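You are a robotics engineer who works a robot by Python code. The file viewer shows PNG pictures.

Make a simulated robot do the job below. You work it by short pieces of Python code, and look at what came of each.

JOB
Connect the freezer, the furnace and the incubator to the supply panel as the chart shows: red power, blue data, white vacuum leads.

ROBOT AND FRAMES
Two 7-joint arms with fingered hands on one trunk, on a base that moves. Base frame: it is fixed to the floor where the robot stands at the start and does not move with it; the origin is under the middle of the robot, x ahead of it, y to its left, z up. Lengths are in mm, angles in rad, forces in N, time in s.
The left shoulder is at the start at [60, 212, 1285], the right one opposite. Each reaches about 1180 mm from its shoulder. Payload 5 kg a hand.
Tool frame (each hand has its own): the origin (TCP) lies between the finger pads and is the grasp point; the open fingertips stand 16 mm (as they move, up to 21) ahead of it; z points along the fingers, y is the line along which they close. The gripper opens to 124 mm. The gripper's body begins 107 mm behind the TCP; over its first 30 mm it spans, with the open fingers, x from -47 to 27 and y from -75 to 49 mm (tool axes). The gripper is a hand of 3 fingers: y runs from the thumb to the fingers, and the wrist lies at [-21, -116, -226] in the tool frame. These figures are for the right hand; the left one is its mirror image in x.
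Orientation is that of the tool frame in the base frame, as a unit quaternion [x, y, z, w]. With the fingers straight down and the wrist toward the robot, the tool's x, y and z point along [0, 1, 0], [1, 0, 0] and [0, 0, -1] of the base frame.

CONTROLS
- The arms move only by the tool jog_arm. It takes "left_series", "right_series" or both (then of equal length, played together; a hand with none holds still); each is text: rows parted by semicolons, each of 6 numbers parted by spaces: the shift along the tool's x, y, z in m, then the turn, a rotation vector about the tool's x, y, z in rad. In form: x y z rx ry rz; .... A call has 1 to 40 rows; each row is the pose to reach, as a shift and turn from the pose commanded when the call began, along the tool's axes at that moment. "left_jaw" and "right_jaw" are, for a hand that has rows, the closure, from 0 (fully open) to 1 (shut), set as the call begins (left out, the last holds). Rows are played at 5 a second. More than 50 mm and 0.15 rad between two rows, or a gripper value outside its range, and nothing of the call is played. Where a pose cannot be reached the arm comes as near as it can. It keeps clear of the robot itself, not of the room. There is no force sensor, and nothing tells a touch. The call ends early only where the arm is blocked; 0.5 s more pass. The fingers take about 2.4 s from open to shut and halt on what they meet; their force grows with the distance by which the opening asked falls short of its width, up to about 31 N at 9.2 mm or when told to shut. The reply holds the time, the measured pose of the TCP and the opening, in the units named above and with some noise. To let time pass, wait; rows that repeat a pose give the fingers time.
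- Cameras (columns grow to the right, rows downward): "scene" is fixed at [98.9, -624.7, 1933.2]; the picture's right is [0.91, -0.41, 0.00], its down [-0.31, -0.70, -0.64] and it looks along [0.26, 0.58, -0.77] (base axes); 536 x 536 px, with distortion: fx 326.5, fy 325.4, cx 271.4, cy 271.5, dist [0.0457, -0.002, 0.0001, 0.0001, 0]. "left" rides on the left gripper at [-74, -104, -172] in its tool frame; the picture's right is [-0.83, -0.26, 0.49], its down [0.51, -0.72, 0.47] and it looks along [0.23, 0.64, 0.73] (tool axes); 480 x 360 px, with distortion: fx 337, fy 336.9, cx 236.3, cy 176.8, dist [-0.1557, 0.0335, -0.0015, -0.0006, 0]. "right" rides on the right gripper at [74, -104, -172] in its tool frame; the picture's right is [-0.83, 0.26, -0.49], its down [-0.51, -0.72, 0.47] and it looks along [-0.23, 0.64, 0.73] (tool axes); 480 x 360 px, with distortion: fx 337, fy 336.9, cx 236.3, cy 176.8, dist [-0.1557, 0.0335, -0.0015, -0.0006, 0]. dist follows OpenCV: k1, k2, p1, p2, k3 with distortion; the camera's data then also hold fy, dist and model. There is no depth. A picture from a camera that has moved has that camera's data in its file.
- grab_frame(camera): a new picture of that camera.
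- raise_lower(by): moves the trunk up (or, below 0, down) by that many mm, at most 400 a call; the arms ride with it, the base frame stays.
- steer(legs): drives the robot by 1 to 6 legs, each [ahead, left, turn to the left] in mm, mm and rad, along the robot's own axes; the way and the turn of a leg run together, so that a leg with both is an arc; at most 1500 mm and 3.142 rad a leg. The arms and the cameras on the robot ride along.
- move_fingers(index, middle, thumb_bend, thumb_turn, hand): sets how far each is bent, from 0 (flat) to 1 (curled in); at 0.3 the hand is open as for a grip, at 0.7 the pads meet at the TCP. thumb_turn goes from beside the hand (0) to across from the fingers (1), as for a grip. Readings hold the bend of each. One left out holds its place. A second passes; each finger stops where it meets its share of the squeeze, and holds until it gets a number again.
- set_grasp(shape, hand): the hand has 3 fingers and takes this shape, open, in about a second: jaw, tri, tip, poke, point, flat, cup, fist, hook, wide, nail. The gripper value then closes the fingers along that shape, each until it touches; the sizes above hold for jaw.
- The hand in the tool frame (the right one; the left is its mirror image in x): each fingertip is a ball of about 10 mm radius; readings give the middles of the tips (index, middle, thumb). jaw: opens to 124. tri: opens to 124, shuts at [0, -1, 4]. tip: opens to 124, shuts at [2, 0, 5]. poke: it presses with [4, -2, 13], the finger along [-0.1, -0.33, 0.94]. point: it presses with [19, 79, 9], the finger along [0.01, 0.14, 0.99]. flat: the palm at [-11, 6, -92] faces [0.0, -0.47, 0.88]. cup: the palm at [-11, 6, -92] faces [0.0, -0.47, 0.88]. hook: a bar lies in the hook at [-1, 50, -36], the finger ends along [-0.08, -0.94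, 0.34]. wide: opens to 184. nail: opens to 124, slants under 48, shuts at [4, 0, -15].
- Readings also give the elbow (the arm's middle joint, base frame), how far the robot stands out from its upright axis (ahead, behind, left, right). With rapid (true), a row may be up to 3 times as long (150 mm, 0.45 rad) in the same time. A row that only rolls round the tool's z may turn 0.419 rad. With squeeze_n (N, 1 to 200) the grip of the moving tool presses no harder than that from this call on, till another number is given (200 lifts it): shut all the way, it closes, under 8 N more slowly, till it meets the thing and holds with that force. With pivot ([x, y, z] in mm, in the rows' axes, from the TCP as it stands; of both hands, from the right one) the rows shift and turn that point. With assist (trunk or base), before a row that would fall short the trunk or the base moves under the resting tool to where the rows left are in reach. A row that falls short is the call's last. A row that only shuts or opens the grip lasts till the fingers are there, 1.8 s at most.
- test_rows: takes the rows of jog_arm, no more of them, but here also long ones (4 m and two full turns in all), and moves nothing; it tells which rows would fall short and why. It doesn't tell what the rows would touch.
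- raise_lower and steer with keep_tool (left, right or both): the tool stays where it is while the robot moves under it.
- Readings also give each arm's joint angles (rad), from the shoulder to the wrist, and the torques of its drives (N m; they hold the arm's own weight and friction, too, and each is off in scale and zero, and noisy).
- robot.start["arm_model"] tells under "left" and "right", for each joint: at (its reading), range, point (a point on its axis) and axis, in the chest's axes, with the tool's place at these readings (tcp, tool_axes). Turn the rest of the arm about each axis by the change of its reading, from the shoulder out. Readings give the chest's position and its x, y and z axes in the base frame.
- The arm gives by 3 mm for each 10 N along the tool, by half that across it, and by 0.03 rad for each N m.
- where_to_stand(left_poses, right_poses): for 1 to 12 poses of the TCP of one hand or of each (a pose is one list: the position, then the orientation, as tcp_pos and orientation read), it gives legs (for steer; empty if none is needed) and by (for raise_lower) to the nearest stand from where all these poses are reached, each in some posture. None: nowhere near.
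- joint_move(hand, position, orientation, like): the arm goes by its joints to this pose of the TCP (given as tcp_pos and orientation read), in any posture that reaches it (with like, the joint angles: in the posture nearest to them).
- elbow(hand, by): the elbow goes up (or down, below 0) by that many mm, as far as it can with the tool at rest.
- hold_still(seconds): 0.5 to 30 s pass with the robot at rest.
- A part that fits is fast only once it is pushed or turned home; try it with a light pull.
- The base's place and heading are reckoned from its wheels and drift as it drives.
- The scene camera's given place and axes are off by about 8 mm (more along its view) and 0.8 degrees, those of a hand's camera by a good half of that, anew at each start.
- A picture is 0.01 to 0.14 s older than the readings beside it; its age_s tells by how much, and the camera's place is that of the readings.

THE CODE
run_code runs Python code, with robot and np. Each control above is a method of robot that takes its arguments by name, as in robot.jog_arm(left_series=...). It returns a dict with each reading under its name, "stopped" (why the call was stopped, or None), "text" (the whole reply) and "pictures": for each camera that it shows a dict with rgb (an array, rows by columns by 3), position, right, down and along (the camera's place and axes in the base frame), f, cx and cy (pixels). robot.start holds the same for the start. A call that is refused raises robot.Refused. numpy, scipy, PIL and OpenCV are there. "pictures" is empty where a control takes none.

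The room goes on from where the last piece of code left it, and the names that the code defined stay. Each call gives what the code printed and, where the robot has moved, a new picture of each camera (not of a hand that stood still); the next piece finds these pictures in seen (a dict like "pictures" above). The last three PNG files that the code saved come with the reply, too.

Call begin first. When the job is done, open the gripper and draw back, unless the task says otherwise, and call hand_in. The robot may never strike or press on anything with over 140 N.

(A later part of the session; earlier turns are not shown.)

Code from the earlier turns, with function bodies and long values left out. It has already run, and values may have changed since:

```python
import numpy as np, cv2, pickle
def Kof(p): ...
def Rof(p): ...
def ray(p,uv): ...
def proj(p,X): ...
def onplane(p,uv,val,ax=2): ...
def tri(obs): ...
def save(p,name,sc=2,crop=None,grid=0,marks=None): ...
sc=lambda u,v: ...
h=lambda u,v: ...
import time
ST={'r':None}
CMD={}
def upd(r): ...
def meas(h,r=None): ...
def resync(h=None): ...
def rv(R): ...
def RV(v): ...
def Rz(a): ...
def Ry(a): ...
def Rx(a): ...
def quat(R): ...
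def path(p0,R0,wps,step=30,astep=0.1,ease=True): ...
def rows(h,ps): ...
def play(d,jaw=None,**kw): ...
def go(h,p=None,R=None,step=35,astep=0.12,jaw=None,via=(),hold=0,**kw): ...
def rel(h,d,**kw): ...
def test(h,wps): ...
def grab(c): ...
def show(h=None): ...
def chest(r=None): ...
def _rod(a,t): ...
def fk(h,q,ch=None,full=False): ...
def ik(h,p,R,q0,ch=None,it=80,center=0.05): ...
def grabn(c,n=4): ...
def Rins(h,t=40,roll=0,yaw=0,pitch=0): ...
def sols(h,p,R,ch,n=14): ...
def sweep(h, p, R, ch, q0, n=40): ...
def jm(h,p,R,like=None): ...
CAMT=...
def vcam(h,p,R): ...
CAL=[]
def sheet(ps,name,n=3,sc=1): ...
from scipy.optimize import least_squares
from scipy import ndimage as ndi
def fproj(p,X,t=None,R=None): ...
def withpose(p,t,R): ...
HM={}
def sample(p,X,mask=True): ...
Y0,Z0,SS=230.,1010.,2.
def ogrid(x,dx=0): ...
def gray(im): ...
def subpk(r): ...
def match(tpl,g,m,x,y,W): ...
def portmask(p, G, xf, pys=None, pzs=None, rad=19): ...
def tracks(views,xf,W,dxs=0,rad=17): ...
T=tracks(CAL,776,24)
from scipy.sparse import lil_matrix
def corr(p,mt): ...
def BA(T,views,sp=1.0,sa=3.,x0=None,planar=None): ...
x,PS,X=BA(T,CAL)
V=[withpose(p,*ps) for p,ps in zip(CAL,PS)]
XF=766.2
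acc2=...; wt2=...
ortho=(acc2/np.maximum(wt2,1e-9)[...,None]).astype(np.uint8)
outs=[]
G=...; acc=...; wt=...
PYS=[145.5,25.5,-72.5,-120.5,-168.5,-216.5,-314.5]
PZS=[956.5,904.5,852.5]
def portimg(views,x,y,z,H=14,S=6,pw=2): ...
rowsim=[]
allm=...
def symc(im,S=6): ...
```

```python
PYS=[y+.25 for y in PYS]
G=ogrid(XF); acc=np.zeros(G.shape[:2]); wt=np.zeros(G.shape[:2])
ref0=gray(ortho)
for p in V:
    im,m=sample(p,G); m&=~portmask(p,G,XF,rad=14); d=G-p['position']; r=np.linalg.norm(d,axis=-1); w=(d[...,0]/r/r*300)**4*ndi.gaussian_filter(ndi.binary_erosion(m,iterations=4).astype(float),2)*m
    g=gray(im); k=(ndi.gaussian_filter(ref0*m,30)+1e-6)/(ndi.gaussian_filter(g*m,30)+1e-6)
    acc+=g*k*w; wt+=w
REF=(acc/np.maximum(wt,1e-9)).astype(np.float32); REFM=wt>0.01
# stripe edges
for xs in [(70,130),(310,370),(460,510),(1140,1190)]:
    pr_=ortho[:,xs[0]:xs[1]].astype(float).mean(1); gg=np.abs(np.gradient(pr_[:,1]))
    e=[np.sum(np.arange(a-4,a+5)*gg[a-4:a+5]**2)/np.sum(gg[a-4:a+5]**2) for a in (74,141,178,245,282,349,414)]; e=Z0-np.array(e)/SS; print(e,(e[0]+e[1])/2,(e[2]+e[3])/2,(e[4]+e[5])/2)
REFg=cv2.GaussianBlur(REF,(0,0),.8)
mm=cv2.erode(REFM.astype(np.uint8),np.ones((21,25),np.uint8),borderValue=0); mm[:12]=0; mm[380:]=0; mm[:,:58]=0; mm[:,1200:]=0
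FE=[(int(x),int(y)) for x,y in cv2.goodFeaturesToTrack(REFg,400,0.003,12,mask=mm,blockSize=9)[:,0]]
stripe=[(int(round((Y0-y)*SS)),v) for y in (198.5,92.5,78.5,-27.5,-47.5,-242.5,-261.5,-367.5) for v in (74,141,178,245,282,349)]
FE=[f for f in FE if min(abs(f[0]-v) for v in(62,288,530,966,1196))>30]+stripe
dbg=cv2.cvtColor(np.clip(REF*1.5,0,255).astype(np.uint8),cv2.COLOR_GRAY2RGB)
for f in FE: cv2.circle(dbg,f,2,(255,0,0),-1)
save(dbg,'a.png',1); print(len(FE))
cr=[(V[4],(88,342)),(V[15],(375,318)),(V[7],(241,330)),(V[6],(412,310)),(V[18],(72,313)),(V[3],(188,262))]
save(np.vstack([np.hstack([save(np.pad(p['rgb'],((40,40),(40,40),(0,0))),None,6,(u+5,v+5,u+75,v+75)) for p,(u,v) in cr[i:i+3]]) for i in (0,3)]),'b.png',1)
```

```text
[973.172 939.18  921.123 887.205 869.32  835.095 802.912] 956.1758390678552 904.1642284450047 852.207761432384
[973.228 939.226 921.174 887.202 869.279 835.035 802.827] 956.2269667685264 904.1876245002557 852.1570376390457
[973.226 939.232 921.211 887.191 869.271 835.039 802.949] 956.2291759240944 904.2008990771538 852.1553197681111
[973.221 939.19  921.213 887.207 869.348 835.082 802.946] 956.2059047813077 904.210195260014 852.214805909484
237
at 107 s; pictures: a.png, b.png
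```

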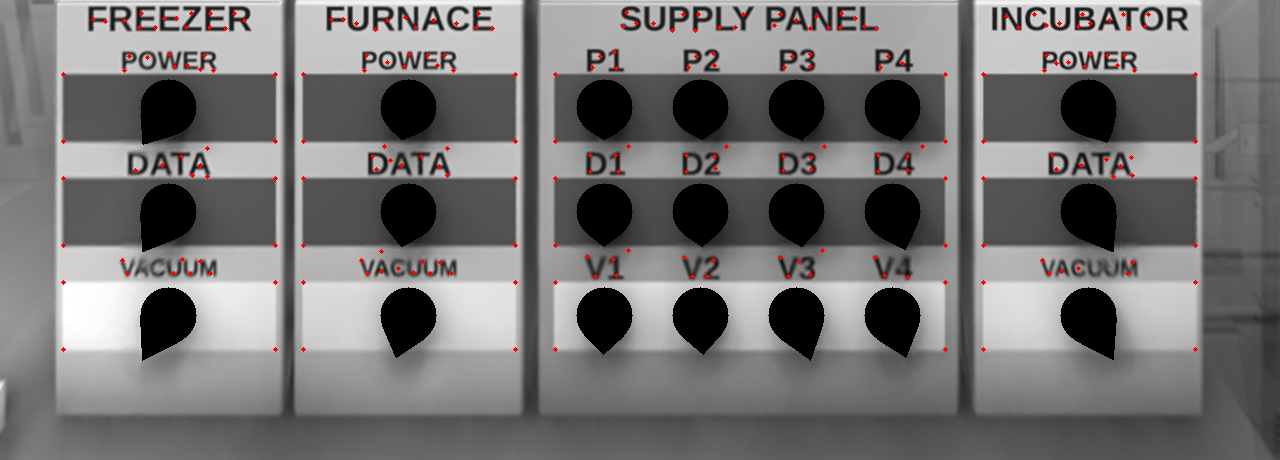

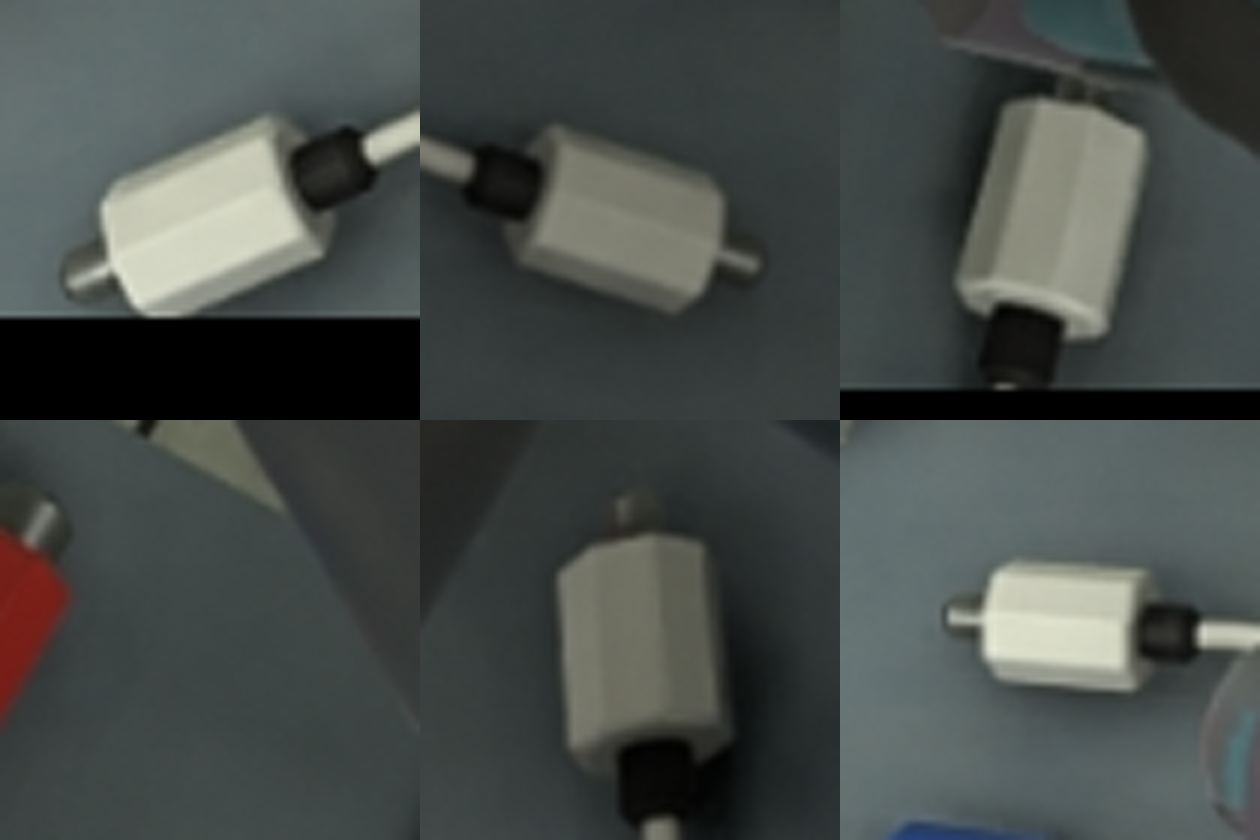

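```python
MT={'right':x[:6].copy(),'left':x[6:12].copy()}
PZS=[956.2,904.2,852.2]; XP=752.2; ZT=802.4
lib5=r'''
# W = panel frame; odom = OFF applied to W:  X_odom = OFFR@X_W+OFFt
OFF={'R':np.eye(3),'t':np.zeros(3)}
def toO(p,R=None): return OFF['R']@np.array(p,float)+OFF['t'] if R is None else (OFF['R']@np.array(p,float)+OFF['t'],OFF['R']@R)
def toW(p,R=None): return OFF['R'].T@(np.array(p,float)-OFF['t']) if R is None else (OFF['R'].T@(np.array(p,float)-OFF['t']),OFF['R'].T@R)
def prior(p):
    t,R=corr(p,MT[p['cam']]); q=withpose(p,*toW(t,R)); q['odo']=(t,R); return q
def locate(p,W0=12,verbose=True,sp=3.,sa=5.):
    q=p if 'odo' in p else prior(p); t0,R0_=np.array(q['position']),Rof(q); G=ogrid(XF); n=0; d=np.zeros(6)
    for W in [W0,4,3]:
        im,m=sample(q,G); m&=~portmask(q,G,XF,rad=13); g=cv2.GaussianBlur(gray(im),(0,0),.8); Xs=[];us=[];ws=[]
        for x,y in FE:
            if not m[y,x]: continue
            k=match(REFg[y-10:y+11,x-12:x+13],g,m,x,y,W)
            if k and k[2]>0.85:
                Xs.append([XF,Y0-x/SS,Z0-y/SS]); us.append(fproj(q,[XF,Y0-k[0]/SS,Z0-k[1]/SS]))
        n=len(Xs)
        if n<6:
            if verbose: print('locate: only',n)
            q=withpose(q,t0,R0_); q['nloc']=n; return q
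        Xs=np.array(Xs); us=np.array(us)
        def f(d):
            r=(fproj(q,Xs,t0+d[:3],RV(d[3:]/1000)@R0_)-us)/.2; e=np.linalg.norm(r,axis=1,keepdims=True)+1e-9
            return np.r_[(r*np.sqrt(np.log1p((e/cs)**2))/(e/cs)).ravel(),d[:3]/sp,d[3:]/sa]
        for cs in ([30,6,2] if W==W0 else [2]):
            o=least_squares(f,d,method='lm'); d=o.x
        q=withpose(q,t0+d[:3],RV(d[3:]/1000)@R0_)
    e=np.linalg.norm(fproj(q,Xs)-us,axis=1); q['nloc']=int((e<.5).sum()); q['cov']=np.linalg.inv(o.jac.T@o.jac)
    if verbose: print('locate n',n,'inl',q['nloc'],'med %.2f'%np.median(e),'d',d.round(1),'sd',np.sqrt(np.diag(q['cov'])).round(2))
    return q
DIM={'w':22.,'L':26.,'bl':10.,'br':4.5,'pl':10.,'pr':{'r':6.,'b':4.5,'w':3.5}}
def plugR(yaw,pitch=0,roll=0): return Rz(yaw)@Ry(-pitch)@Rx(roll)
def segdist(o,D,a,b):
    # distance from rays o+D*s (s in 0..1) to the segment ab, sampled
    S=a+(b-a)*np.linspace(0,1,8)[:,None]; v=S[None]-o; s=np.clip(np.einsum('nk,nmk->nm',D,np.broadcast_to(v,(len(D),8,3)))/np.sum(D*D,1)[:,None],0,1)
    return np.linalg.norm(v-s[...,None]*D[:,None],axis=-1).min(1)
def plugedges(o,col,dim,parts='bo'):
    # o: camera place in the plug frame. gives points, tangents, outward hints, kinds
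    w,L=dim['w'],dim['L']; rc=w/2/np.cos(np.pi/8); an=np.pi/8+np.arange(9)*np.pi/4; vv=np.stack([0*an,rc*np.cos(an),rc*np.sin(an)],1)
    nm=lambda k:np.array([0,np.cos((k+1)*np.pi/4),np.sin((k+1)*np.pi/4)])
    vis=[nm(k)@o>w/2 for k in range(8)]; fr,bk=o[0]>L/2,o[0]<-L/2; ex=np.array([1.,0,0]); P=[];Tn=[];K=[]
    def add(a,b,n,kind):
        for s in (np.arange(n)+1)/(n+1): P.append(a+(b-a)*s);Tn.append((b-a)/np.linalg.norm(b-a));K.append(kind)
    for k in range(8):
        c=int(vis[k])+int(vis[k-1])
        if c: add(vv[k]-ex*L/2,vv[k]+ex*L/2,12,'s' if c==1 else 'i')
        for sg,f in((1,fr),(-1,bk)):
            c=int(vis[k])+int(f)
            if c: add(vv[k]+sg*ex*L/2,vv[k+1]+sg*ex*L/2,4,'s' if c==1 else 'e')
    P=np.array(P);Tn=np.array(Tn);K=np.array(K)
    D=P-o; ok=(segdist(o,D,-ex*(L/2+1),-ex*(L/2+dim['bl']))>dim['br']+1.)|(not bk and False)
    if not bk: ok=ok|(P[:,0]>-L/2+.1)
    okp=(segdist(o,D,ex*(L/2+1),ex*(L/2+dim['pl']))>dim['pr'][col]+.5)|(P[:,0]<L/2-.1)|(not fr)
    P,Tn,K=list(P[ok&okp]),list(Tn[ok&okp]),list(K[ok&okp])
    rho=np.hypot(o[1],o[2]); th=np.arctan2(o[2],o[1])
    def cyl(r,x0,x1,n,kind):
        for sg in(1,-1):
            a=th+sg*np.arccos(min(1,r/rho)); c=np.array([0,r*np.cos(a),r*np.sin(a)]); add(c+ex*x0,c+ex*x1,n,kind)
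    sh=(w/2+.5)*abs(o[0])/rho
    if 'o' in parts and (bk or sh<6): cyl(dim['br'],-L/2-(1 if bk else sh+1),-L/2-dim['bl']+1,4,'o')
    if 'p' in parts:
        r=dim['pr'][col]; x0=L/2+(1 if fr else sh+.5); x1=L/2+dim['pl']
        if x0<x1-1.5: cyl(r,x0,x1-1,4,'p')
        for a in th+(np.pi if fr else 0)+np.linspace(-1.1,1.1,7):
            P.append(np.array([x1,(r-.6)*np.cos(a),(r-.6)*np.sin(a)]));Tn.append(np.array([0,-np.sin(a),np.cos(a)]));K.append('t')
    return np.array(P),np.array(Tn),np.array(K)
def feat(rgb,col):
    f=rgb.astype(np.float32)
    if col=='w': return f.mean(2)
    return f[...,0]-f[...,1] if col=='r' else f[...,2]-f[...,0]
def edgeobs(p,c,R,col,dim,rng,parts,occ=None):
    o=R.T@(np.array(p['position'])-c); P,Tn,K=plugedges(o,col,dim,parts); X=c+P@R.T
    uv=fproj(p,X); t=fproj(p,X+.1*Tn@R.T)-uv; t/=np.linalg.norm(t,axis=1,keepdims=True); n=np.stack([t[:,1],-t[:,0]],1)
    ax=np.where(np.isin(K,['o','p'])[:,None],P*[1,0,0],0); sg=np.sign(np.sum(n*(uv-fproj(p,c+ax@R.T)),1)); n*=sg[:,None]
    s=np.arange(-rng-1,rng+1.01,.25); out=[]
    F=feat(p['rgb'],col); Gy=p['rgb'].astype(np.float32).mean(2)
    pts=uv[:,None,None]+s[None,:,None,None]*n[:,None,None]+np.array([-.8,0,.8])[None,None,:,None]*t[:,None,None]
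    smp=lambda I:cv2.remap(I,pts[...,0].reshape(len(P),-1).astype(np.float32),pts[...,1].reshape(len(P),-1).astype(np.float32),cv2.INTER_CUBIC).reshape(len(P),len(s),3).mean(2)
    gF=ndi.gaussian_filter1d(smp(F),1.6,axis=1,order=1)*4; gG=ndi.gaussian_filter1d(smp(Gy),1.6,axis=1,order=1)*4
    for i,k in enumerate(K):
        u,v=uv[i]
        if not(3<u<476 and 3<v<356): continue
        if occ is not None and occ[int(round(v)),int(round(u))]: continue
        g={'s':-gF[i],'o':gG[i],'i':np.abs(gG[i]),'e':np.abs(gG[i])}.get(k,np.abs(gG[i]))
        if k in 'ie' and rng>2.1: continue
        gw=g*np.exp(-.5*(s/(rng*1.2))**2); gw[:4]=-1; gw[-4:]=-1; j=int(np.argmax(gw))
        while 3<j<len(s)-4 and max(g[j-1],g[j+1])>g[j]: j+=1 if g[j+1]>g[j-1] else -1
        if not(3<j<len(s)-4) or g[j]<(4 if k=='s' else 2.5): continue
        d=s[j]+.25*.5*(g[j-1]-g[j+1])/(g[j-1]-2*g[j]+g[j+1]-1e-9)
        out.append((i,uv[i]+d*n[i],n[i],min(1,g[j]/10)*{'s':1,'i':.6,'e':.4,'o':.5,'p':.5,'t':.5}[k],k))
    return o,P,out
def fitplug(views,c,R,col,sig=(20,20,20,.3,.3,.3),rngs=(6,4,3,2,1.5,1.5),parts='bo',occs=None,dimfree=False,PF=None):
    # prior sigmas: place (in axes PF, default the views' frame), then turn about the plug's own axes
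    c0,R0_=np.array(c,float),R; d=np.zeros(9); PF=np.eye(3) if PF is None else PF; sig=np.array(sig,float)
    def un(d):
        dm=dict(DIM); dm['w']+=d[6]; dm['L']+=d[7]; dm['br']+=d[8]; return c0+PF@d[:3],R0_@RV(d[3:6]),dm
    for rng in rngs:
        c,R,dm=un(d); ob=[edgeobs(p,c,R,col,dm,rng,parts,None if occs is None else occs[k]) for k,p in enumerate(views)]
        ob=[(p,o,P,out) for p,(o,P,out) in zip(views,ob) if len(out)]
        if not ob: return c,R,dict(n=0,med=9,sd=np.ones(6)*99,obs=[])
        dat=[(p,P[[a[0] for a in out]],np.array([a[1] for a in out]),np.array([a[2] for a in out]),np.array([a[3] for a in out]),np.array([a[4] for a in out])) for p,o,P,out in ob]
        def raw(d):
            c,R,d2=un(d); rs=[]
            for p,P,u,n,w,k in dat:
                Q=P*np.where((k=='o')[:,None],[1,d2['br']/dm['br'],d2['br']/dm['br']],[d2['L']/dm['L'],d2['w']/dm['w'],d2['w']/dm['w']])
                rs.append(np.sum((fproj(p,c+Q@R.T)-u)*n,1))
            return np.concatenate(rs)
        w=np.concatenate([a[4] for a in dat]); cs=max(.35,rng/4)
        def f(d):
            r=raw(d); return np.r_[w*np.sign(r)*cs*np.sqrt(np.log1p((r/cs)**2))/.35,d[:6]/sig,d[6:]/(3 if dimfree else 1e-3)]
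        o=least_squares(f,d,method='lm',x_scale=[1,1,1,.1,.1,.1,1,1,1]); d=o.x
    c,R,dm=un(d); r=raw(d)
    return c,R,dict(n=int((np.abs(r)<.6).sum()),N=len(r),med=round(float(np.median(np.abs(r))),2),sd=np.sqrt(np.diag(np.linalg.inv(o.jac.T@o.jac)))[:6],dim=dm,obs=dat)
def drawplug(p,c,R,col,sc=8,H=40,info=None,extra=None,gain=1.3,ctr=None):
    u,v=fproj(p,c if ctr is None else ctr); x0,y0=int(u)-H,int(v)-H; pad=200
    x0=int(np.clip(x0,-pad,480));y0=int(np.clip(y0,-pad,360))
    im=np.pad(np.clip(p['rgb']*float(gain),0,255).astype(np.uint8),((pad,pad),(pad,pad),(0,0)))[y0+pad:y0+pad+2*H,x0+pad:x0+pad+2*H]; im=cv2.resize(im,None,fx=sc,fy=sc,interpolation=cv2.INTER_CUBIC)
    f=lambda q:(int(round((q[0]-x0+.5)*sc-.5)),int(round((q[1]-y0+.5)*sc-.5)))
    if R is not None:
        P,_,K=plugedges(R.T@(np.array(p['position'])-c),col,DIM,'bop')
        for q in fproj(p,c+P@R.T): cv2.circle(im,f(q),1,(0,255,0),-1)
    if info:
        for a in info['obs']:
            if a[0] is p:
                for q in a[2]: cv2.circle(im,f(q),1,(255,0,255),-1)
    if extra is not None:
        for q in fproj(p,np.atleast_2d(extra)): cv2.circle(im,f(q),1,(255,255,0),-1)
    return im
def ypr(R): return np.array([np.degrees(np.arctan2(R[1,0],R[0,0])),np.degrees(np.arcsin(R[2,0])),np.degrees(np.arctan2(R[2,1],R[2,2]))]).round(1)
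'''
open('lib5.py','w').write(lib5); exec(lib5)
t0=time.time()
for i in [3,7,8,18,19]:
    q=locate(CAL[i]); print(q['position']-V[i]['position'])
print(time.time()-t0)
def visible(c,p):
    u,v=fproj(p,c); return 15<u<465 and 15<v<345 and not HM[p['cam']][max(0,int(v)-12):int(v)+12,max(0,int(u)-12):int(u)+12].any()
ims=[]
for col,c,yaw in [('w',onplane(V[3],(190,262),813.5),90),('w',onplane(V[15],(375,318),813.5),-90),('b',onplane(V[3],(173,306),813.5),90),('r',onplane(V[14],(319,331),813.5),-90)]:
    vs=[p for p in V if visible(c,p)]
    c,R,inf=fitplug(vs,c,plugR(yaw),col,dimfree=True); print(col,c,ypr(R),len(vs),inf['n'],inf['N'],inf['med'],inf['dim'])
    vs.sort(key=lambda p:np.linalg.norm(p['position']-c)); ims.append(np.hstack([drawplug(p,c,R,col,5,32,inf) for p in (vs*4)[:4]]))
save(np.vstack(ims),'a.png',1)
```

```text
locate n 59 inl 59 med 0.04 d [ 2.2  0.1 -1.3  0.1  0.2  0.3] sd [0.16 0.27 0.23 0.44 0.99 0.92]
[ 0.207 -0.104  0.035]
locate n 38 inl 37 med 0.04 d [-0.1  1.3  0.5  0.2  1.2 -2.3] sd [0.15 0.15 0.09 0.52 0.68 0.76]
[-0.078  0.129  0.072]
locate n 49 inl 44 med 0.07 d [ 1.1 -0.7  0.6  2.  -0.6  1.3] sd [0.18 0.14 0.11 0.45 0.62 0.67]
[ 0.03  -0.408 -0.023]
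locate n 49 inl 49 med 0.03 d [ 0.2  1.4 -0.7 -0.4 -0.3 -0.6] sd [0.14 0.13 0.08 0.42 0.59 0.69]
[0.12  0.095 0.023]
locate n 51 inl 47 med 0.08 d [-0.4  0.4 -0.6 -1.7 -0.9 -0.9] sd [0.17 0.13 0.11 0.42 0.57 0.61]
[0.064 0.348 0.248]
1.4262163639068604
w [688.755 163.834 810.41 ] [90.1 -1.9  1.2] 4 338 403 0.17 {'w': np.float64(19.322948076112034), 'L': np.float64(24.79182488292223), 'bl': 10.0, 'br': np.float64(4.82213333312557), 'pl': 10.0, 'pr': {'r': 6.0, 'b': 4.5, 'w': 3.5}}
w [ 695.458 -302.305  810.647] [-87.5  -3.3  -1. ] 4 354 406 0.19 {'w': np.float64(19.266570117537903), 'L': np.float64(25.079282421465056), 'bl': 10.0, 'br': np.float64(4.731457562067083), 'pl': 10.0, 'pr': {'r': 6.0, 'b': 4.5, 'w': 3.5}}
b [638.559 166.434 811.085] [88.1 -4.2 -0.1] 3 214 265 0.23 {'w': np.float64(18.659505128128707), 'L': np.float64(27.02014170903673), 'bl': 10.0, 'br': np.float64(8.922787164880521), 'pl': 10.0, 'pr': {'r': 6.0, 'b': 4.5, 'w': 3.5}}
r [ 611.015 -346.835  809.793] [-90.1   1.8   0.1] 3 268 308 0.18 {'w': np.float64(18.568009713845058), 'L': np.float64(25.373583210608718), 'bl': 10.0, 'br': np.float64(4.925528778584612), 'pl': 10.0, 'pr': {'r': 6.0, 'b': 4.5, 'w': 3.5}}
at 107 s; pictures: a.png
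```

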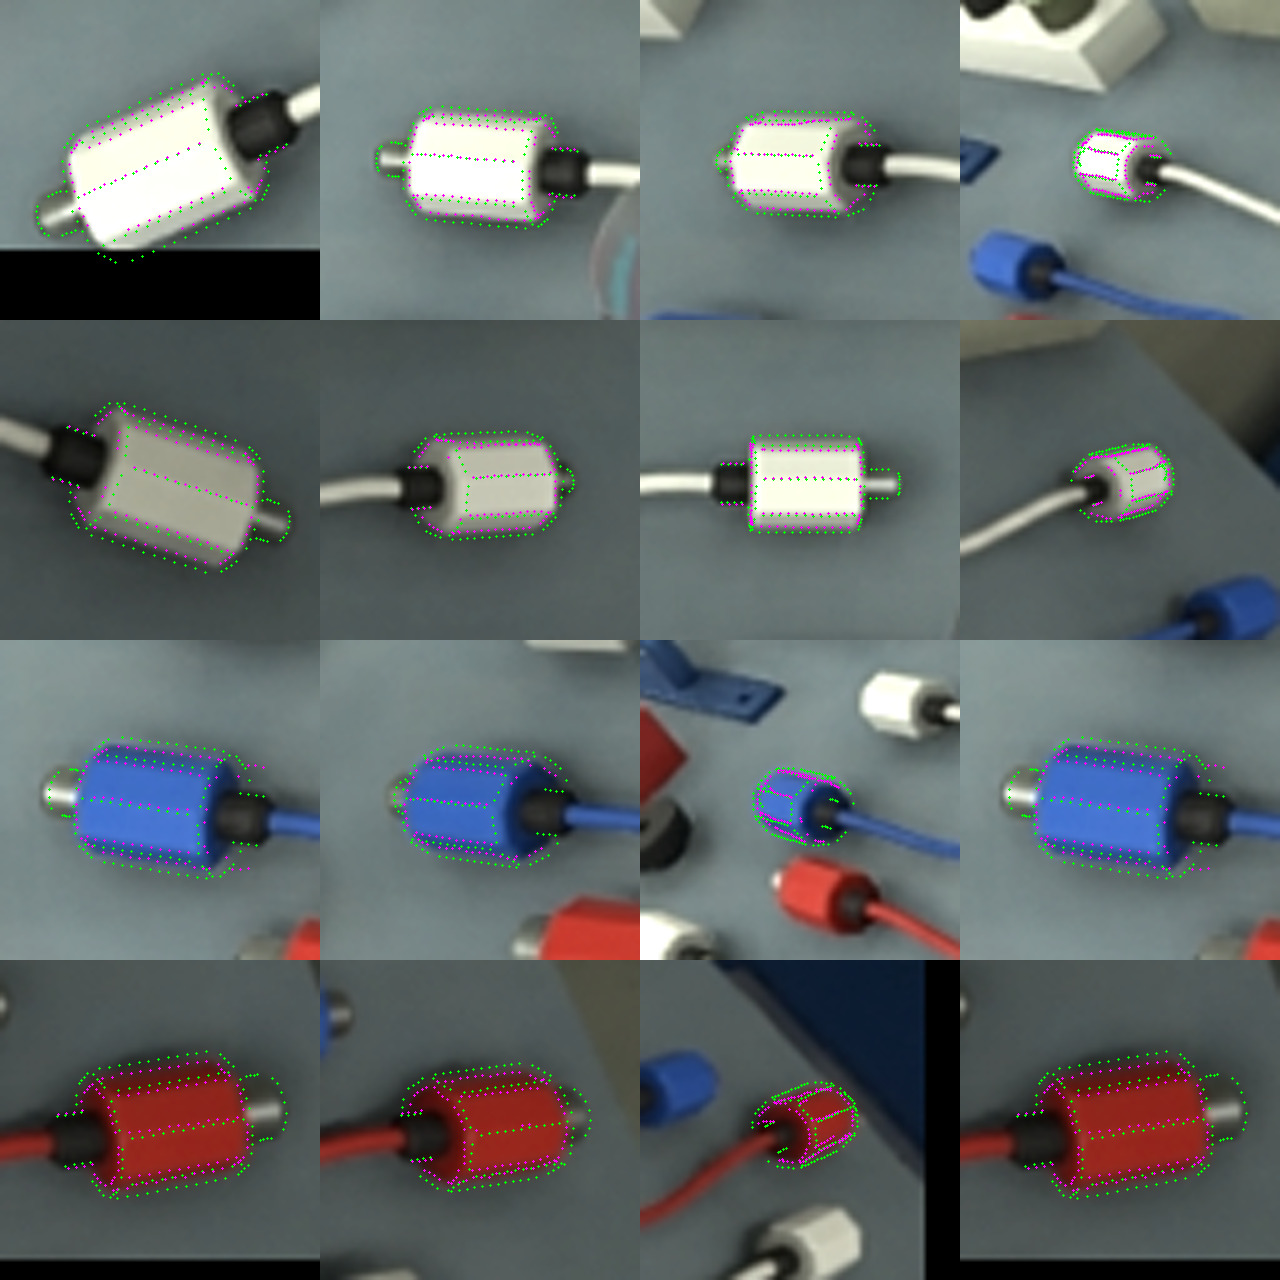

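```python
DIM.update(w=19.6,L=25.2,br=4.8)
SC0=grabn('scene',8)
save(SC0,'a.png',6,(240,220,440,420),grid=20,marks=fproj(SC0,[[XP,y,z] for y in PYS for z in PZS]))
def topview(p,z=812,x0=340,x1=800,y0=260,y1=-460,S=2,mask=False):
    yy,xx=np.meshgrid(y0-np.arange(int((y0-y1)*S))/S,x1-np.arange(int((x1-x0)*S))/S); im,m=sample(p,np.stack([xx,yy,z+0*xx],-1),mask); im=np.ascontiguousarray(im*m[...,None])
    for y in range(int(y1//50*50+50),int(y0),50): X=int((y0-y)*S); cv2.line(im,(X,0),(X,8),(255,255,0),1); cv2.putText(im,str(y),(X-12,20),0,.4,(255,255,0),1)
    for x in range(int(x0//50*50+50),int(x1),50): Y=int((x1-x)*S); cv2.line(im,(0,Y),(8,Y),(255,255,0),1); cv2.putText(im,str(x),(10,Y+4),0,.4,(255,255,0),1)
    return im
save(topview(SC0),'b.png',1)
```

```text
at 107 s; pictures: a.png, b.png
```

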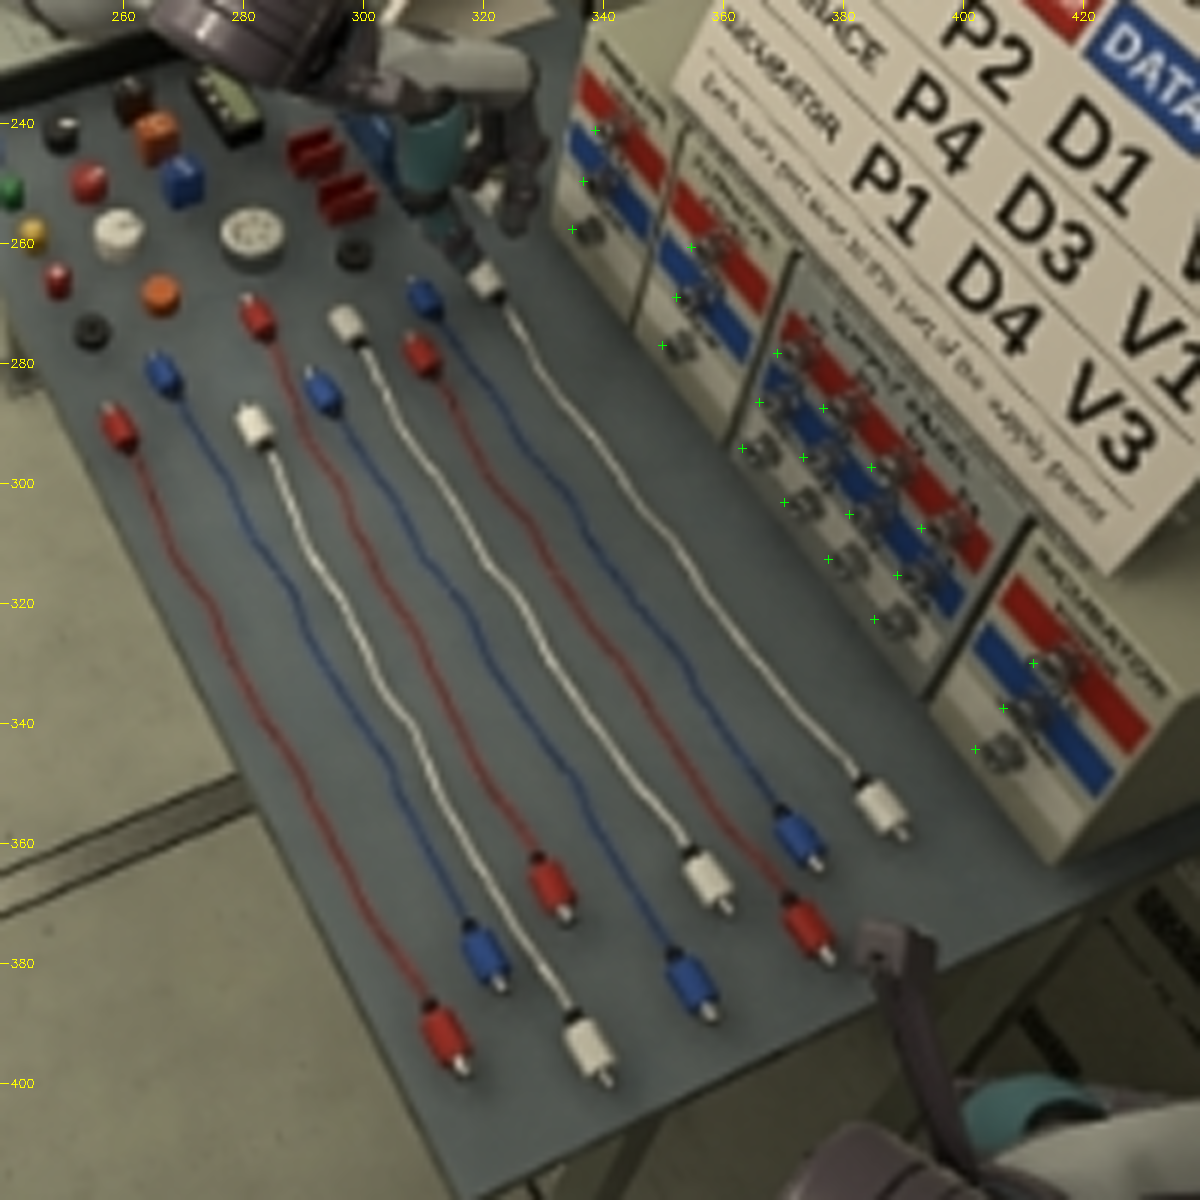

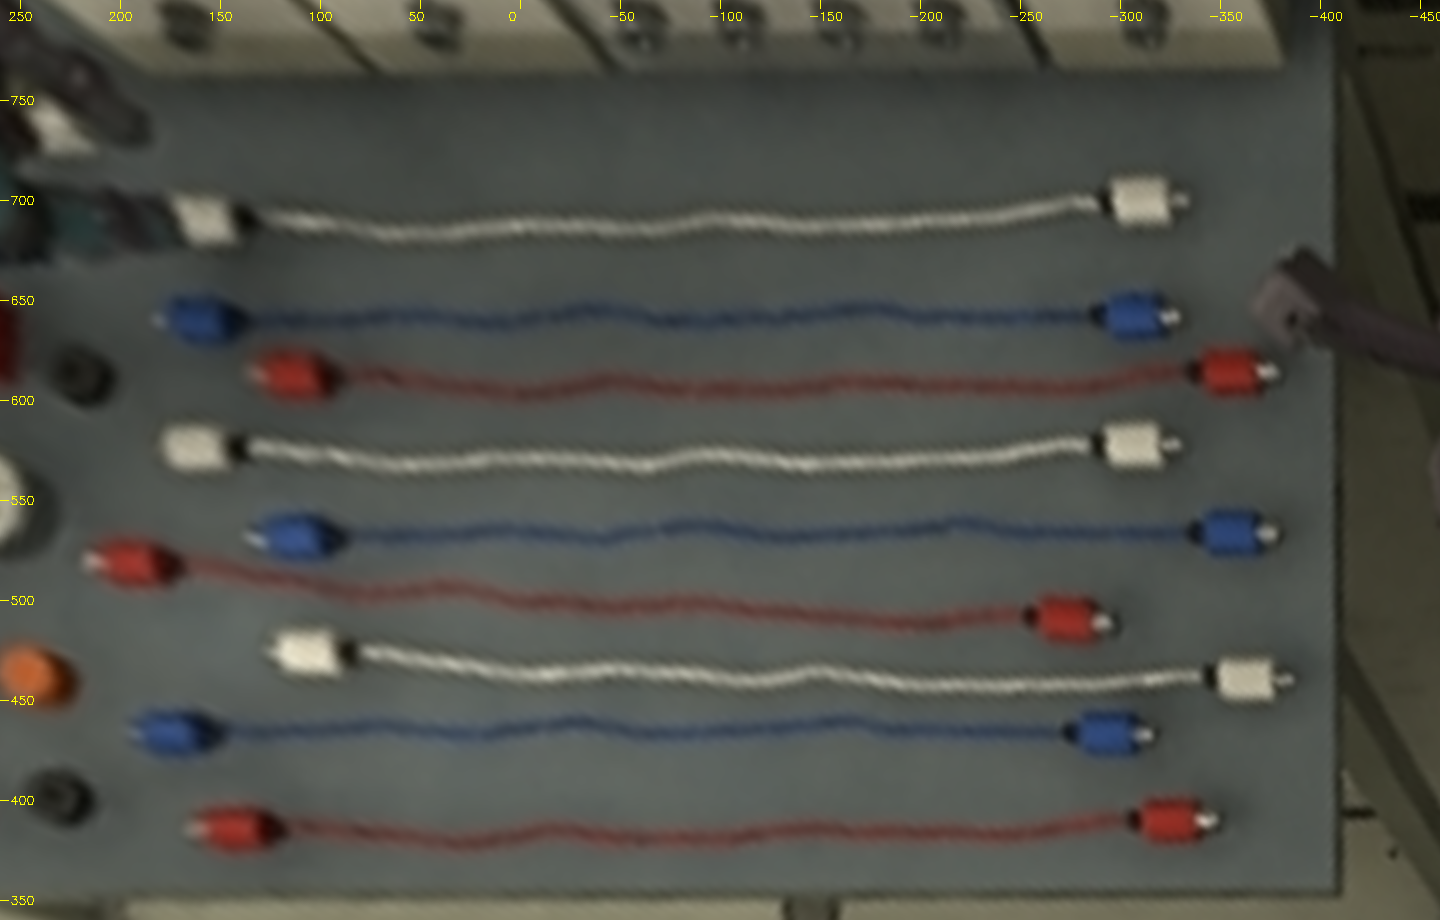

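```python
LEADS={'W1':((689,164),(695,-302)),'B1':((639,166),(639,-300)),'R1':((610,118),(611,-347)),'W2':((574,168),(574,-300)),'B2':((529,117),(530,-348)),'R2':((516,199),(487,-266)),'W3':((472,111),(457,-356)),'B3':((431,179),(430,-287)),'R3':((383,147),(387,-317))}
def RinsB(h,t=38,roll=0,yaw=0,pitch=0):
    a=np.radians(t); z=np.array([np.sin(a),0,-np.cos(a)]); x=-np.array([np.cos(a),0,np.sin(a)])
    if h=='left': x=-x
    return Rz(yaw)@Ry(-pitch)@Rx(roll)@np.array([x,np.cross(z,x),z]).T
chn=chest(); print(chn[0],ST['r']['right_joint angles'],ST['r']['left_joint angles'])
for dx,dy,dz in [(0,-80,0),(-130,-80,0)]:
  ch=(chn[0]+[dx,dy,dz],chn[1]); print('dx,dy',dx,dy)
  for nm,p,R in [('pick far',(695,-302,815),RinsB('right',yaw=-90)),('pick near',(387,-317,815),RinsB('right',yaw=-90)),('ins V1',(740,-72,852),RinsB('right')),('ins incP',(740,-314,956),RinsB('right'))]:
    print(nm)
    for q0 in [[1.3,1.0,-1.2,1.6,2.0,-1.0,0.],[1.3,1.0,-1.2,1.6,-1.1,1.0,0.],[1.3,1.0,-1.2,1.6,.5,-1.0,1.5]]:
      res=[r for r in sweep('right',p,R,ch,q0,n=25) if r[2]>0.05]
      if res:
        b=max(res,key=lambda r:r[2]); print('    ',b[1],round(b[2],2),b[3].round(),len(res))
```

```text
[ -79.5   -0.1 1294.4] [1.494, 1.682, -1.14, 2.019, 1.295, -0.75, 1.187] [1.559, 0.733, -1.229, 2.07, 0.665, -1.468, 1.7]
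dx,dy 0 -80
pick far
     [ 1.829  0.531 -1.981  1.551  0.563 -1.409  1.145] 0.59 [ 362. -506. 1213.] 36
     [ 1.809  0.539 -1.949  1.551  0.546 -1.42   1.127] 0.59 [ 359. -509. 1206.] 34
     [ 1.8    0.542 -1.936  1.551  0.539 -1.425  1.119] 0.58 [ 358. -510. 1203.] 37
pick near
     [ 0.187 -0.091 -0.2    2.293 -0.741 -1.414 -0.246] 0.22 [-126. -241.  814.] 33
     [ 0.199 -0.037 -0.229  2.293 -0.726 -1.454 -0.202] 0.22 [-121. -266.  811.] 33
     [ 0.175 -0.158 -0.164  2.293 -0.758 -1.364 -0.301] 0.22 [-130. -211.  819.] 34
ins V1
     [ 1.596  0.562 -1.53   1.478  1.184 -0.499 -0.806] 0.96 [ 335. -516. 1134.] 46
     [ 1.383  0.523 -1.199  1.478 -2.04   0.683  2.186] 0.82 [ 306. -502. 1060.] 33
     [ 1.632  0.562 -1.585  1.478  1.195 -0.468 -0.78 ] 0.96 [ 339. -516. 1147.] 49
ins incP
     [ 1.737  0.937 -1.531  1.554  1.809 -0.582 -1.397] 0.96 [ 243. -656. 1217.] 44
     [ 1.194  0.748 -0.669  1.554 -1.763  1.017  1.759] 0.96 [ 221. -601. 1051.] 46
     [ 2.056  0.898 -2.003  1.554 -0.963  0.387  1.557] 0.56 [ 263. -646. 1300.] 13
dx,dy -130 -80
pick far
     [ 1.709  0.371 -1.756  1.075  0.535 -1.241  0.856] 0.77 [ 251. -432. 1163.] 36
     [ 1.726  0.368 -1.79   1.075  0.557 -1.232  0.871] 0.77 [ 253. -431. 1169.] 32
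     [ 1.722  0.369 -1.781  1.075  0.551 -1.234  0.867] 0.77 [ 252. -432. 1168.] 36
pick near
     [ 0.503  0.1   -0.292  2.025 -0.589 -1.545 -0.07 ] 0.46 [-106. -329.  816.] 37
     [ 0.498  0.083 -0.279  2.025 -0.599 -1.534 -0.086] 0.47 [-108. -322.  815.] 36
     [ 0.5    0.089 -0.283  2.025 -0.596 -1.538 -0.081] 0.47 [-107. -324.  815.] 39
ins V1
     [ 1.665  0.333 -1.548  0.95   1.788 -0.504 -1.436] 0.73 [ 252. -414. 1149.] 37
     [ 1.684  0.333 -1.592  0.95  -1.308  0.485  1.696] 0.73 [ 254. -414. 1156.] 45
     [ 1.699  0.332 -1.625  0.95  -1.272  0.47   1.687] 0.73 [ 256. -414. 1162.] 20
ins incP
     [ 1.548  0.616 -1.044  1.05   1.692 -0.897 -1.652] 1.02 [ 190. -543. 1137.] 40
     [ 1.779  0.669 -1.536  1.05  -1.04   0.7    1.397] 1.01 [ 200. -560. 1214.] 43
     [ 1.75   0.668 -1.476  1.05  -1.095  0.722  1.415] 1.01 [ 198. -560. 1204.] 17
at 107 s; pictures: none, as the robot has not moved
```

```python
for h in ['right','left']:
    a=[];b=[];ra=[];rb=[];fkk=[]
    for p in V:
        if p['cam']!=h: continue
        pc,Rc=p['cmd'][h]; pm,Rm=meas(h,p['rd']); a.append(Rc.T@(p['position']-pc)); b.append(Rm.T@(p['position']-pm)); ra.append(rv(CAMT[h][1].T@Rc.T@Rof(p))); rb.append(rv(CAMT[h][1].T@Rm.T@Rof(p)))
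    a,b,ra,rb=map(np.array,(a,b,ra,rb)); print(h); print(np.c_[a,b,ra*1000,rb*1000].round(1)); print(a.mean(0),a.std(0),b.mean(0),b.std(0),ra.std(0)*1000,rb.std(0)*1000)
    CAMT[h+'_cal']=(b.mean(0),CAMT[h][1]@RV(rb.mean(0)))
for i in range(4):
    r=upd(robot.hold_still(seconds=0.5)); c=robot.grab_frame(camera='left')['pictures']['left']; print(r['left_tcp_pos'],r['left_orientation'],r['left_fingertips'],r['left_opening'],c['position'],r['left_joint torques'])
```

```text
right
[[  76.  -103.3 -171.    75.5 -103.6 -171.5   -5.6   -1.9    1.8   -4.5   -2.5   -1. ]
 [  75.4 -104.1 -170.3   75.1 -105.  -172.4   -3.5   -1.6   -1.6   -4.4   -2.9   -1. ]
 [  75.7 -104.1 -170.4   74.7 -103.4 -171.4   -3.9   -1.4   -1.4   -4.8   -2.7   -0.8]
 [  76.7 -102.9 -169.8   75.7 -103.7 -170.4   -7.7    0.8    2.7   -2.6   -1.1    1.7]
 [  75.2 -105.  -170.5   76.4 -105.  -170.9   -1.    -3.3   -3.    -5.8   -3.3    2.6]
 [  75.1 -105.1 -172.4   76.  -103.7 -171.3   -3.6   -8.2    0.6   -5.5   -3.5   -0.8]
 [  76.  -103.8 -172.    75.2 -105.8 -170.6   -8.    -2.    -0.6   -2.6   -1.3   -1.4]
 [  75.8 -103.8 -171.8   75.9 -104.4 -171.7   -8.4   -0.5   -0.2   -6.1   -0.9    0.6]
 [  75.3 -106.2 -171.7   74.5 -105.1 -170.3   -0.6   -1.7   -0.8   -3.2   -2.7    0. ]
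 [  75.4 -103.8 -172.3   76.4 -103.6 -172.3   -3.    -2.2    2.3   -5.7   -2.8   -0.8]]
[  75.671 -104.193 -171.218] [0.462 0.924 0.881] [  75.545 -104.329 -171.282] [0.621 0.792 0.715] [2.648 2.253 1.746] [1.27  0.891 1.253]
left
[[ -78.  -106.  -173.4  -77.6 -104.3 -174.5   -4.    -9.2   -6.4   -6.1   -7.8   -1.9]
 [ -79.  -106.5 -173.6  -78.8 -104.6 -174.4   -2.4   -8.2   -6.4   -8.3   -5.7   -2.2]
 [ -78.6 -106.2 -173.6  -78.6 -103.3 -175.3   -0.9   -8.1   -4.4   -6.1   -6.6   -4. ]
 [ -78.  -106.  -173.8  -78.3 -104.1 -174.    -0.6   -8.    -4.4   -7.8   -8.4   -3.7]
 [ -79.7 -106.1 -174.2  -76.6 -104.5 -174.6   -5.5  -10.    -6.9   -7.3   -6.5   -3.6]
 [ -77.5 -105.5 -173.9  -77.3 -103.7 -175.8   -2.3   -6.6   -2.7   -5.6   -5.3   -1.2]
 [ -77.5 -104.2 -174.2  -77.9 -104.5 -173.1   -6.1   -4.6   -8.    -7.1   -6.5   -3.2]
 [ -78.  -104.1 -174.8  -78.8 -103.5 -173.2   -7.9   -5.1  -11.5   -7.3   -8.2   -3.1]
 [ -77.8 -104.2 -173.9  -79.5 -103.3 -172.8   -6.6   -6.6   -8.6   -7.6   -7.6   -4.3]
 [ -76.9 -104.9 -174.4  -79.8 -103.4 -173.9   -3.1   -4.    -5.1   -8.6   -6.2   -4.1]
 [ -76.8 -105.7 -174.   -78.3 -103.4 -174.3   -1.5   -5.3   -7.2   -5.6   -5.4   -3. ]]
[ -77.972 -105.389 -173.985] [0.816 0.85  0.382] [ -78.306 -103.876 -174.177] [0.9   0.515 0.86 ] [2.361 1.869 2.278] [0.994 1.037 0.944]
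[598.3, 50.3, 1019.4] [0.564, 0.807, -0.099, 0.145] [[-2.3, 20.3, 4.6], [12.9, -4.2, -56.8], [-0.3, -22.0, 3.5]] 22.8 [ 505.3    6.1 1206.7] [34.84, 5.33, 16.98, 5.74, -1.09, 0.73, 0.49]
[598.3, 50.4, 1019.4] [0.564, 0.807, -0.099, 0.145] [[-2.3, 20.3, 4.6], [12.9, -4.2, -56.8], [-0.3, -22.0, 3.5]] 22.8 [ 505.3    6.1 1206.7] [34.6, 5.32, 17.48, 5.46, -1.21, 0.62, 0.42]
[598.3, 50.4, 1019.5] [0.564, 0.807, -0.099, 0.145] [[-2.3, 20.3, 4.6], [12.9, -4.2, -56.8], [-0.3, -22.0, 3.5]] 22.8 [ 505.3    6.1 1206.7] [34.02, 5.23, 16.89, 6.2, -1.1, 0.67, 0.31]
[598.3, 50.4, 1019.5] [0.564, 0.807, -0.099, 0.145] [[-2.3, 20.3, 4.6], [12.9, -4.2, -56.8], [-0.3, -22.0, 3.5]] 22.8 [ 505.3    6.1 1206.7] [34.26, 5.34, 17.48, 6.08, -1.01, 0.72, 0.45]
at 109 s; pictures: scene
```

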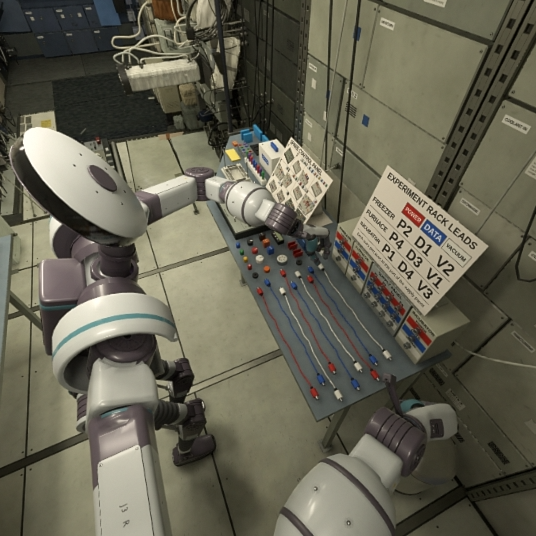

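```python
def toolcam(p):
    t,R=CAMT[p['cam']+'_cal']; return withpose(p,t,R)
def ballpts(o,c,r,n=40):
    d=np.array(c,float)-o; D=np.linalg.norm(d); d/=D; a=np.cross(d,[1,0,0]); a/=np.linalg.norm(a); b=np.cross(d,a); an=np.arange(n)*2*np.pi/n
    return c-d*r*r/D+r*np.sqrt(1-r*r/D/D)*(np.cos(an)[:,None]*a+np.sin(an)[:,None]*b)
ims=[]
for p in [CAL[5],CAL[8],CAL[17],CAL[19]]:
    q=toolcam(p); tp=np.array(p['rd'][p['cam']+'_fingertips']); print(tp)
    ims.append(drawplug(q,np.array([0,0,4.]),None,'w',5,60,extra=np.vstack([ballpts(q['position'],tp[0],10),ballpts(q['position'],tp[2],10)]),gain=1.8))
sheet(ims,'a.png',2)
print(test('right',[((560,-330,1000),RinsB('right',38,yaw=-90))])); print(test('left',[((560,150,1000),RinsB('left',38,yaw=90))]))
```

```text
[[  1.5  20.1   5.2]
 [-12.9  -4.5 -55.5]
 [  0.2 -22.1   4.5]]
[[  1.5  20.1   5.2]
 [-12.9  -4.5 -55.5]
 [  0.2 -22.1   4.5]]
[[ -2.3  20.3   4.6]
 [ 12.9  -4.2 -56.8]
 [ -0.3 -22.    3.5]]
[[ -2.3  20.3   4.6]
 [ 12.9  -4.2 -56.8]
 [ -0.3 -22.    3.5]]
every row is in reach
right fingertips at the last pose, as now bent (base frame): [[580.0, -331.0, 995.0], [556.0, -305.0, 1053.0], [538.0, -332.0, 997.0]]
every row is in reach
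left fingertips at the last pose, as now bent (base frame): [[580.0, 151.0, 994.0], [554.0, 125.0, 1053.0], [537.0, 152.0, 996.0]]
at 109 s; pictures: scene, a.png
```

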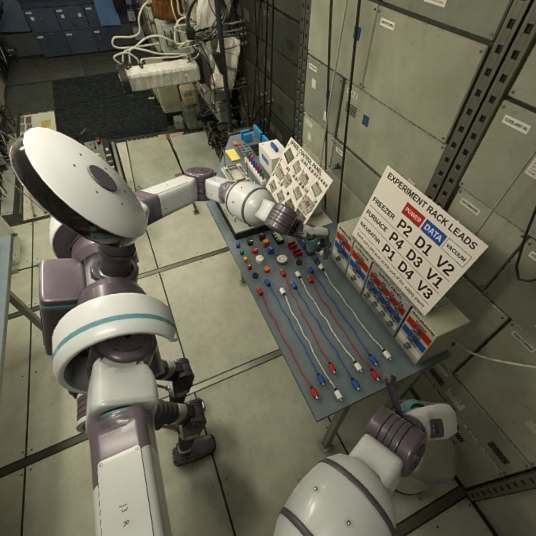

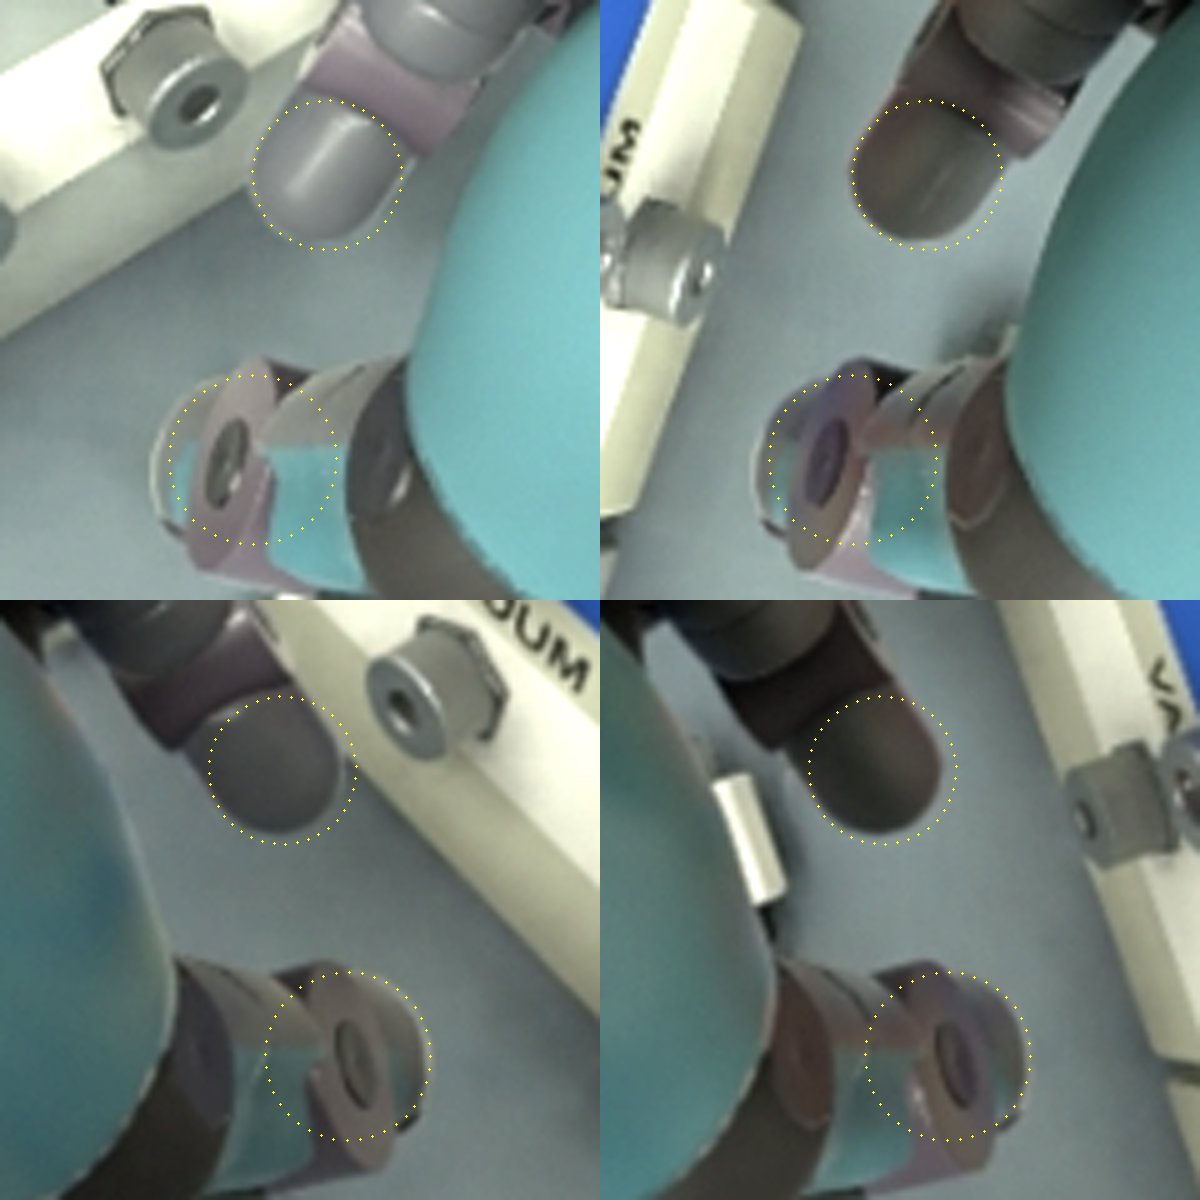

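```python
def go2(L=None,Rr=None,step=35,astep=0.12,jaw=None,hold=0,**kw):
    # L, Rr: lists of (pos,R) waypoints in the odom frame, played together leg by leg
    d={h:w for h,w in (('left',L),('right',Rr)) if w}; n=max(len(w) for w in d.values()); d={h:list(w)+[w[-1]]*(n-len(w)) for h,w in d.items()}
    cur={h:CMD[h] for h in d}; out={h:[] for h in d}
    for i in range(n):
        m=max(1,max(int(np.ceil(1.4*max(np.linalg.norm(np.array(d[h][i][0])-cur[h][0])/step,np.linalg.norm(rv(cur[h][1].T@d[h][i][1]))/astep))) for h in d))
        for h in d:
            p0,Ra=cur[h]; p1,R1=np.array(d[h][i][0],float),d[h][i][1]; w=rv(Ra.T@R1)
            for k in range(1,m+1):
                t=k/m; t=.25*t+.75*(3*t*t-2*t**3); out[h].append((p0+(p1-p0)*t,Ra@RV(w*t)))
            cur[h]=(p1,R1)
    for h in out: out[h]+=[out[h][-1]]*hold
    return play(out,jaw,**kw)
def steer(leg):
    r=upd(robot.steer(legs=[list(map(float,leg))])); upd(robot.hold_still(seconds=0.5)); resync(); print('base',r['robot x, y, heading'])
def setoff(qs):
    Rs=[q['odo'][1]@Rof(q).T for q in qs]; yaw=np.mean([rv(R)[2] for R in Rs]); R=RV([0,0,yaw])
    # anchor on what the cameras look at
    ts=[]
    for q in qs:
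        a=np.array([0,0,209.]); ts.append(q['odo'][0]+q['odo'][1]@a-R@(q['position']+Rof(q)@a))
    OFF['R'],OFF['t']=R,np.mean(ts,0); print('OFF yaw mrad',[round(rv(R)[2]*1000,1) for R in Rs],'t',np.array(ts))
steer([-80,-80,0])
go2([((600,120,960),RinsB('left',38,yaw=90))],[((600,-345,960),RinsB('right',38,yaw=-90))],jaw=0.72); show()
ql=locate(grabn('left',3),24,sp=10,sa=15); qr=locate(grabn('right',3),24,sp=10,sa=15); setoff([ql,qr])
sheet([ql,qr],'a.png',2,1.5)
```

```text
base [-200.3, -78.7, 0.005]
left pos [600.2 120.1 961.4] err [0.2 0.1 1.4] aerr [ 0.002 -0.002 -0.002] open 33.4 q [1.794, 0.611, -1.625, 1.726, 0.541, -1.672, 0.908] elbow [265.6, 376.4, 1216.2]
right pos [ 600.7 -346.6  960.5] err [ 0.7 -1.6  0.5] aerr [ 0.001 -0.003 -0.008] open 33.2 q [1.653, 0.723, -1.435, 1.754, 0.442, -1.66, 0.768] elbow [222.6, -580.6, 1175.3]
t 114.6 chest [-160.0, -77.9, 1294.8] base [-200.3, -78.7, 0.005]
locate n 42 inl 42 med 0.09 d [ 0.4  0.7 -0.2 -0.6  3.5  0.5] sd [0.43 0.38 0.48 0.61 1.75 1.29]
locate n 41 inl 40 med 0.06 d [-1.  -0.2 -1.  -1.  -1.  -0.7] sd [0.47 0.49 0.6  0.9  2.06 1.64]
OFF yaw mrad [np.float64(-0.5), np.float64(0.7)] t [[ 0.019 -0.79   0.778]
 [ 1.001  0.283  0.766]]
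at 115 s; pictures: scene, right, left, a.png
```

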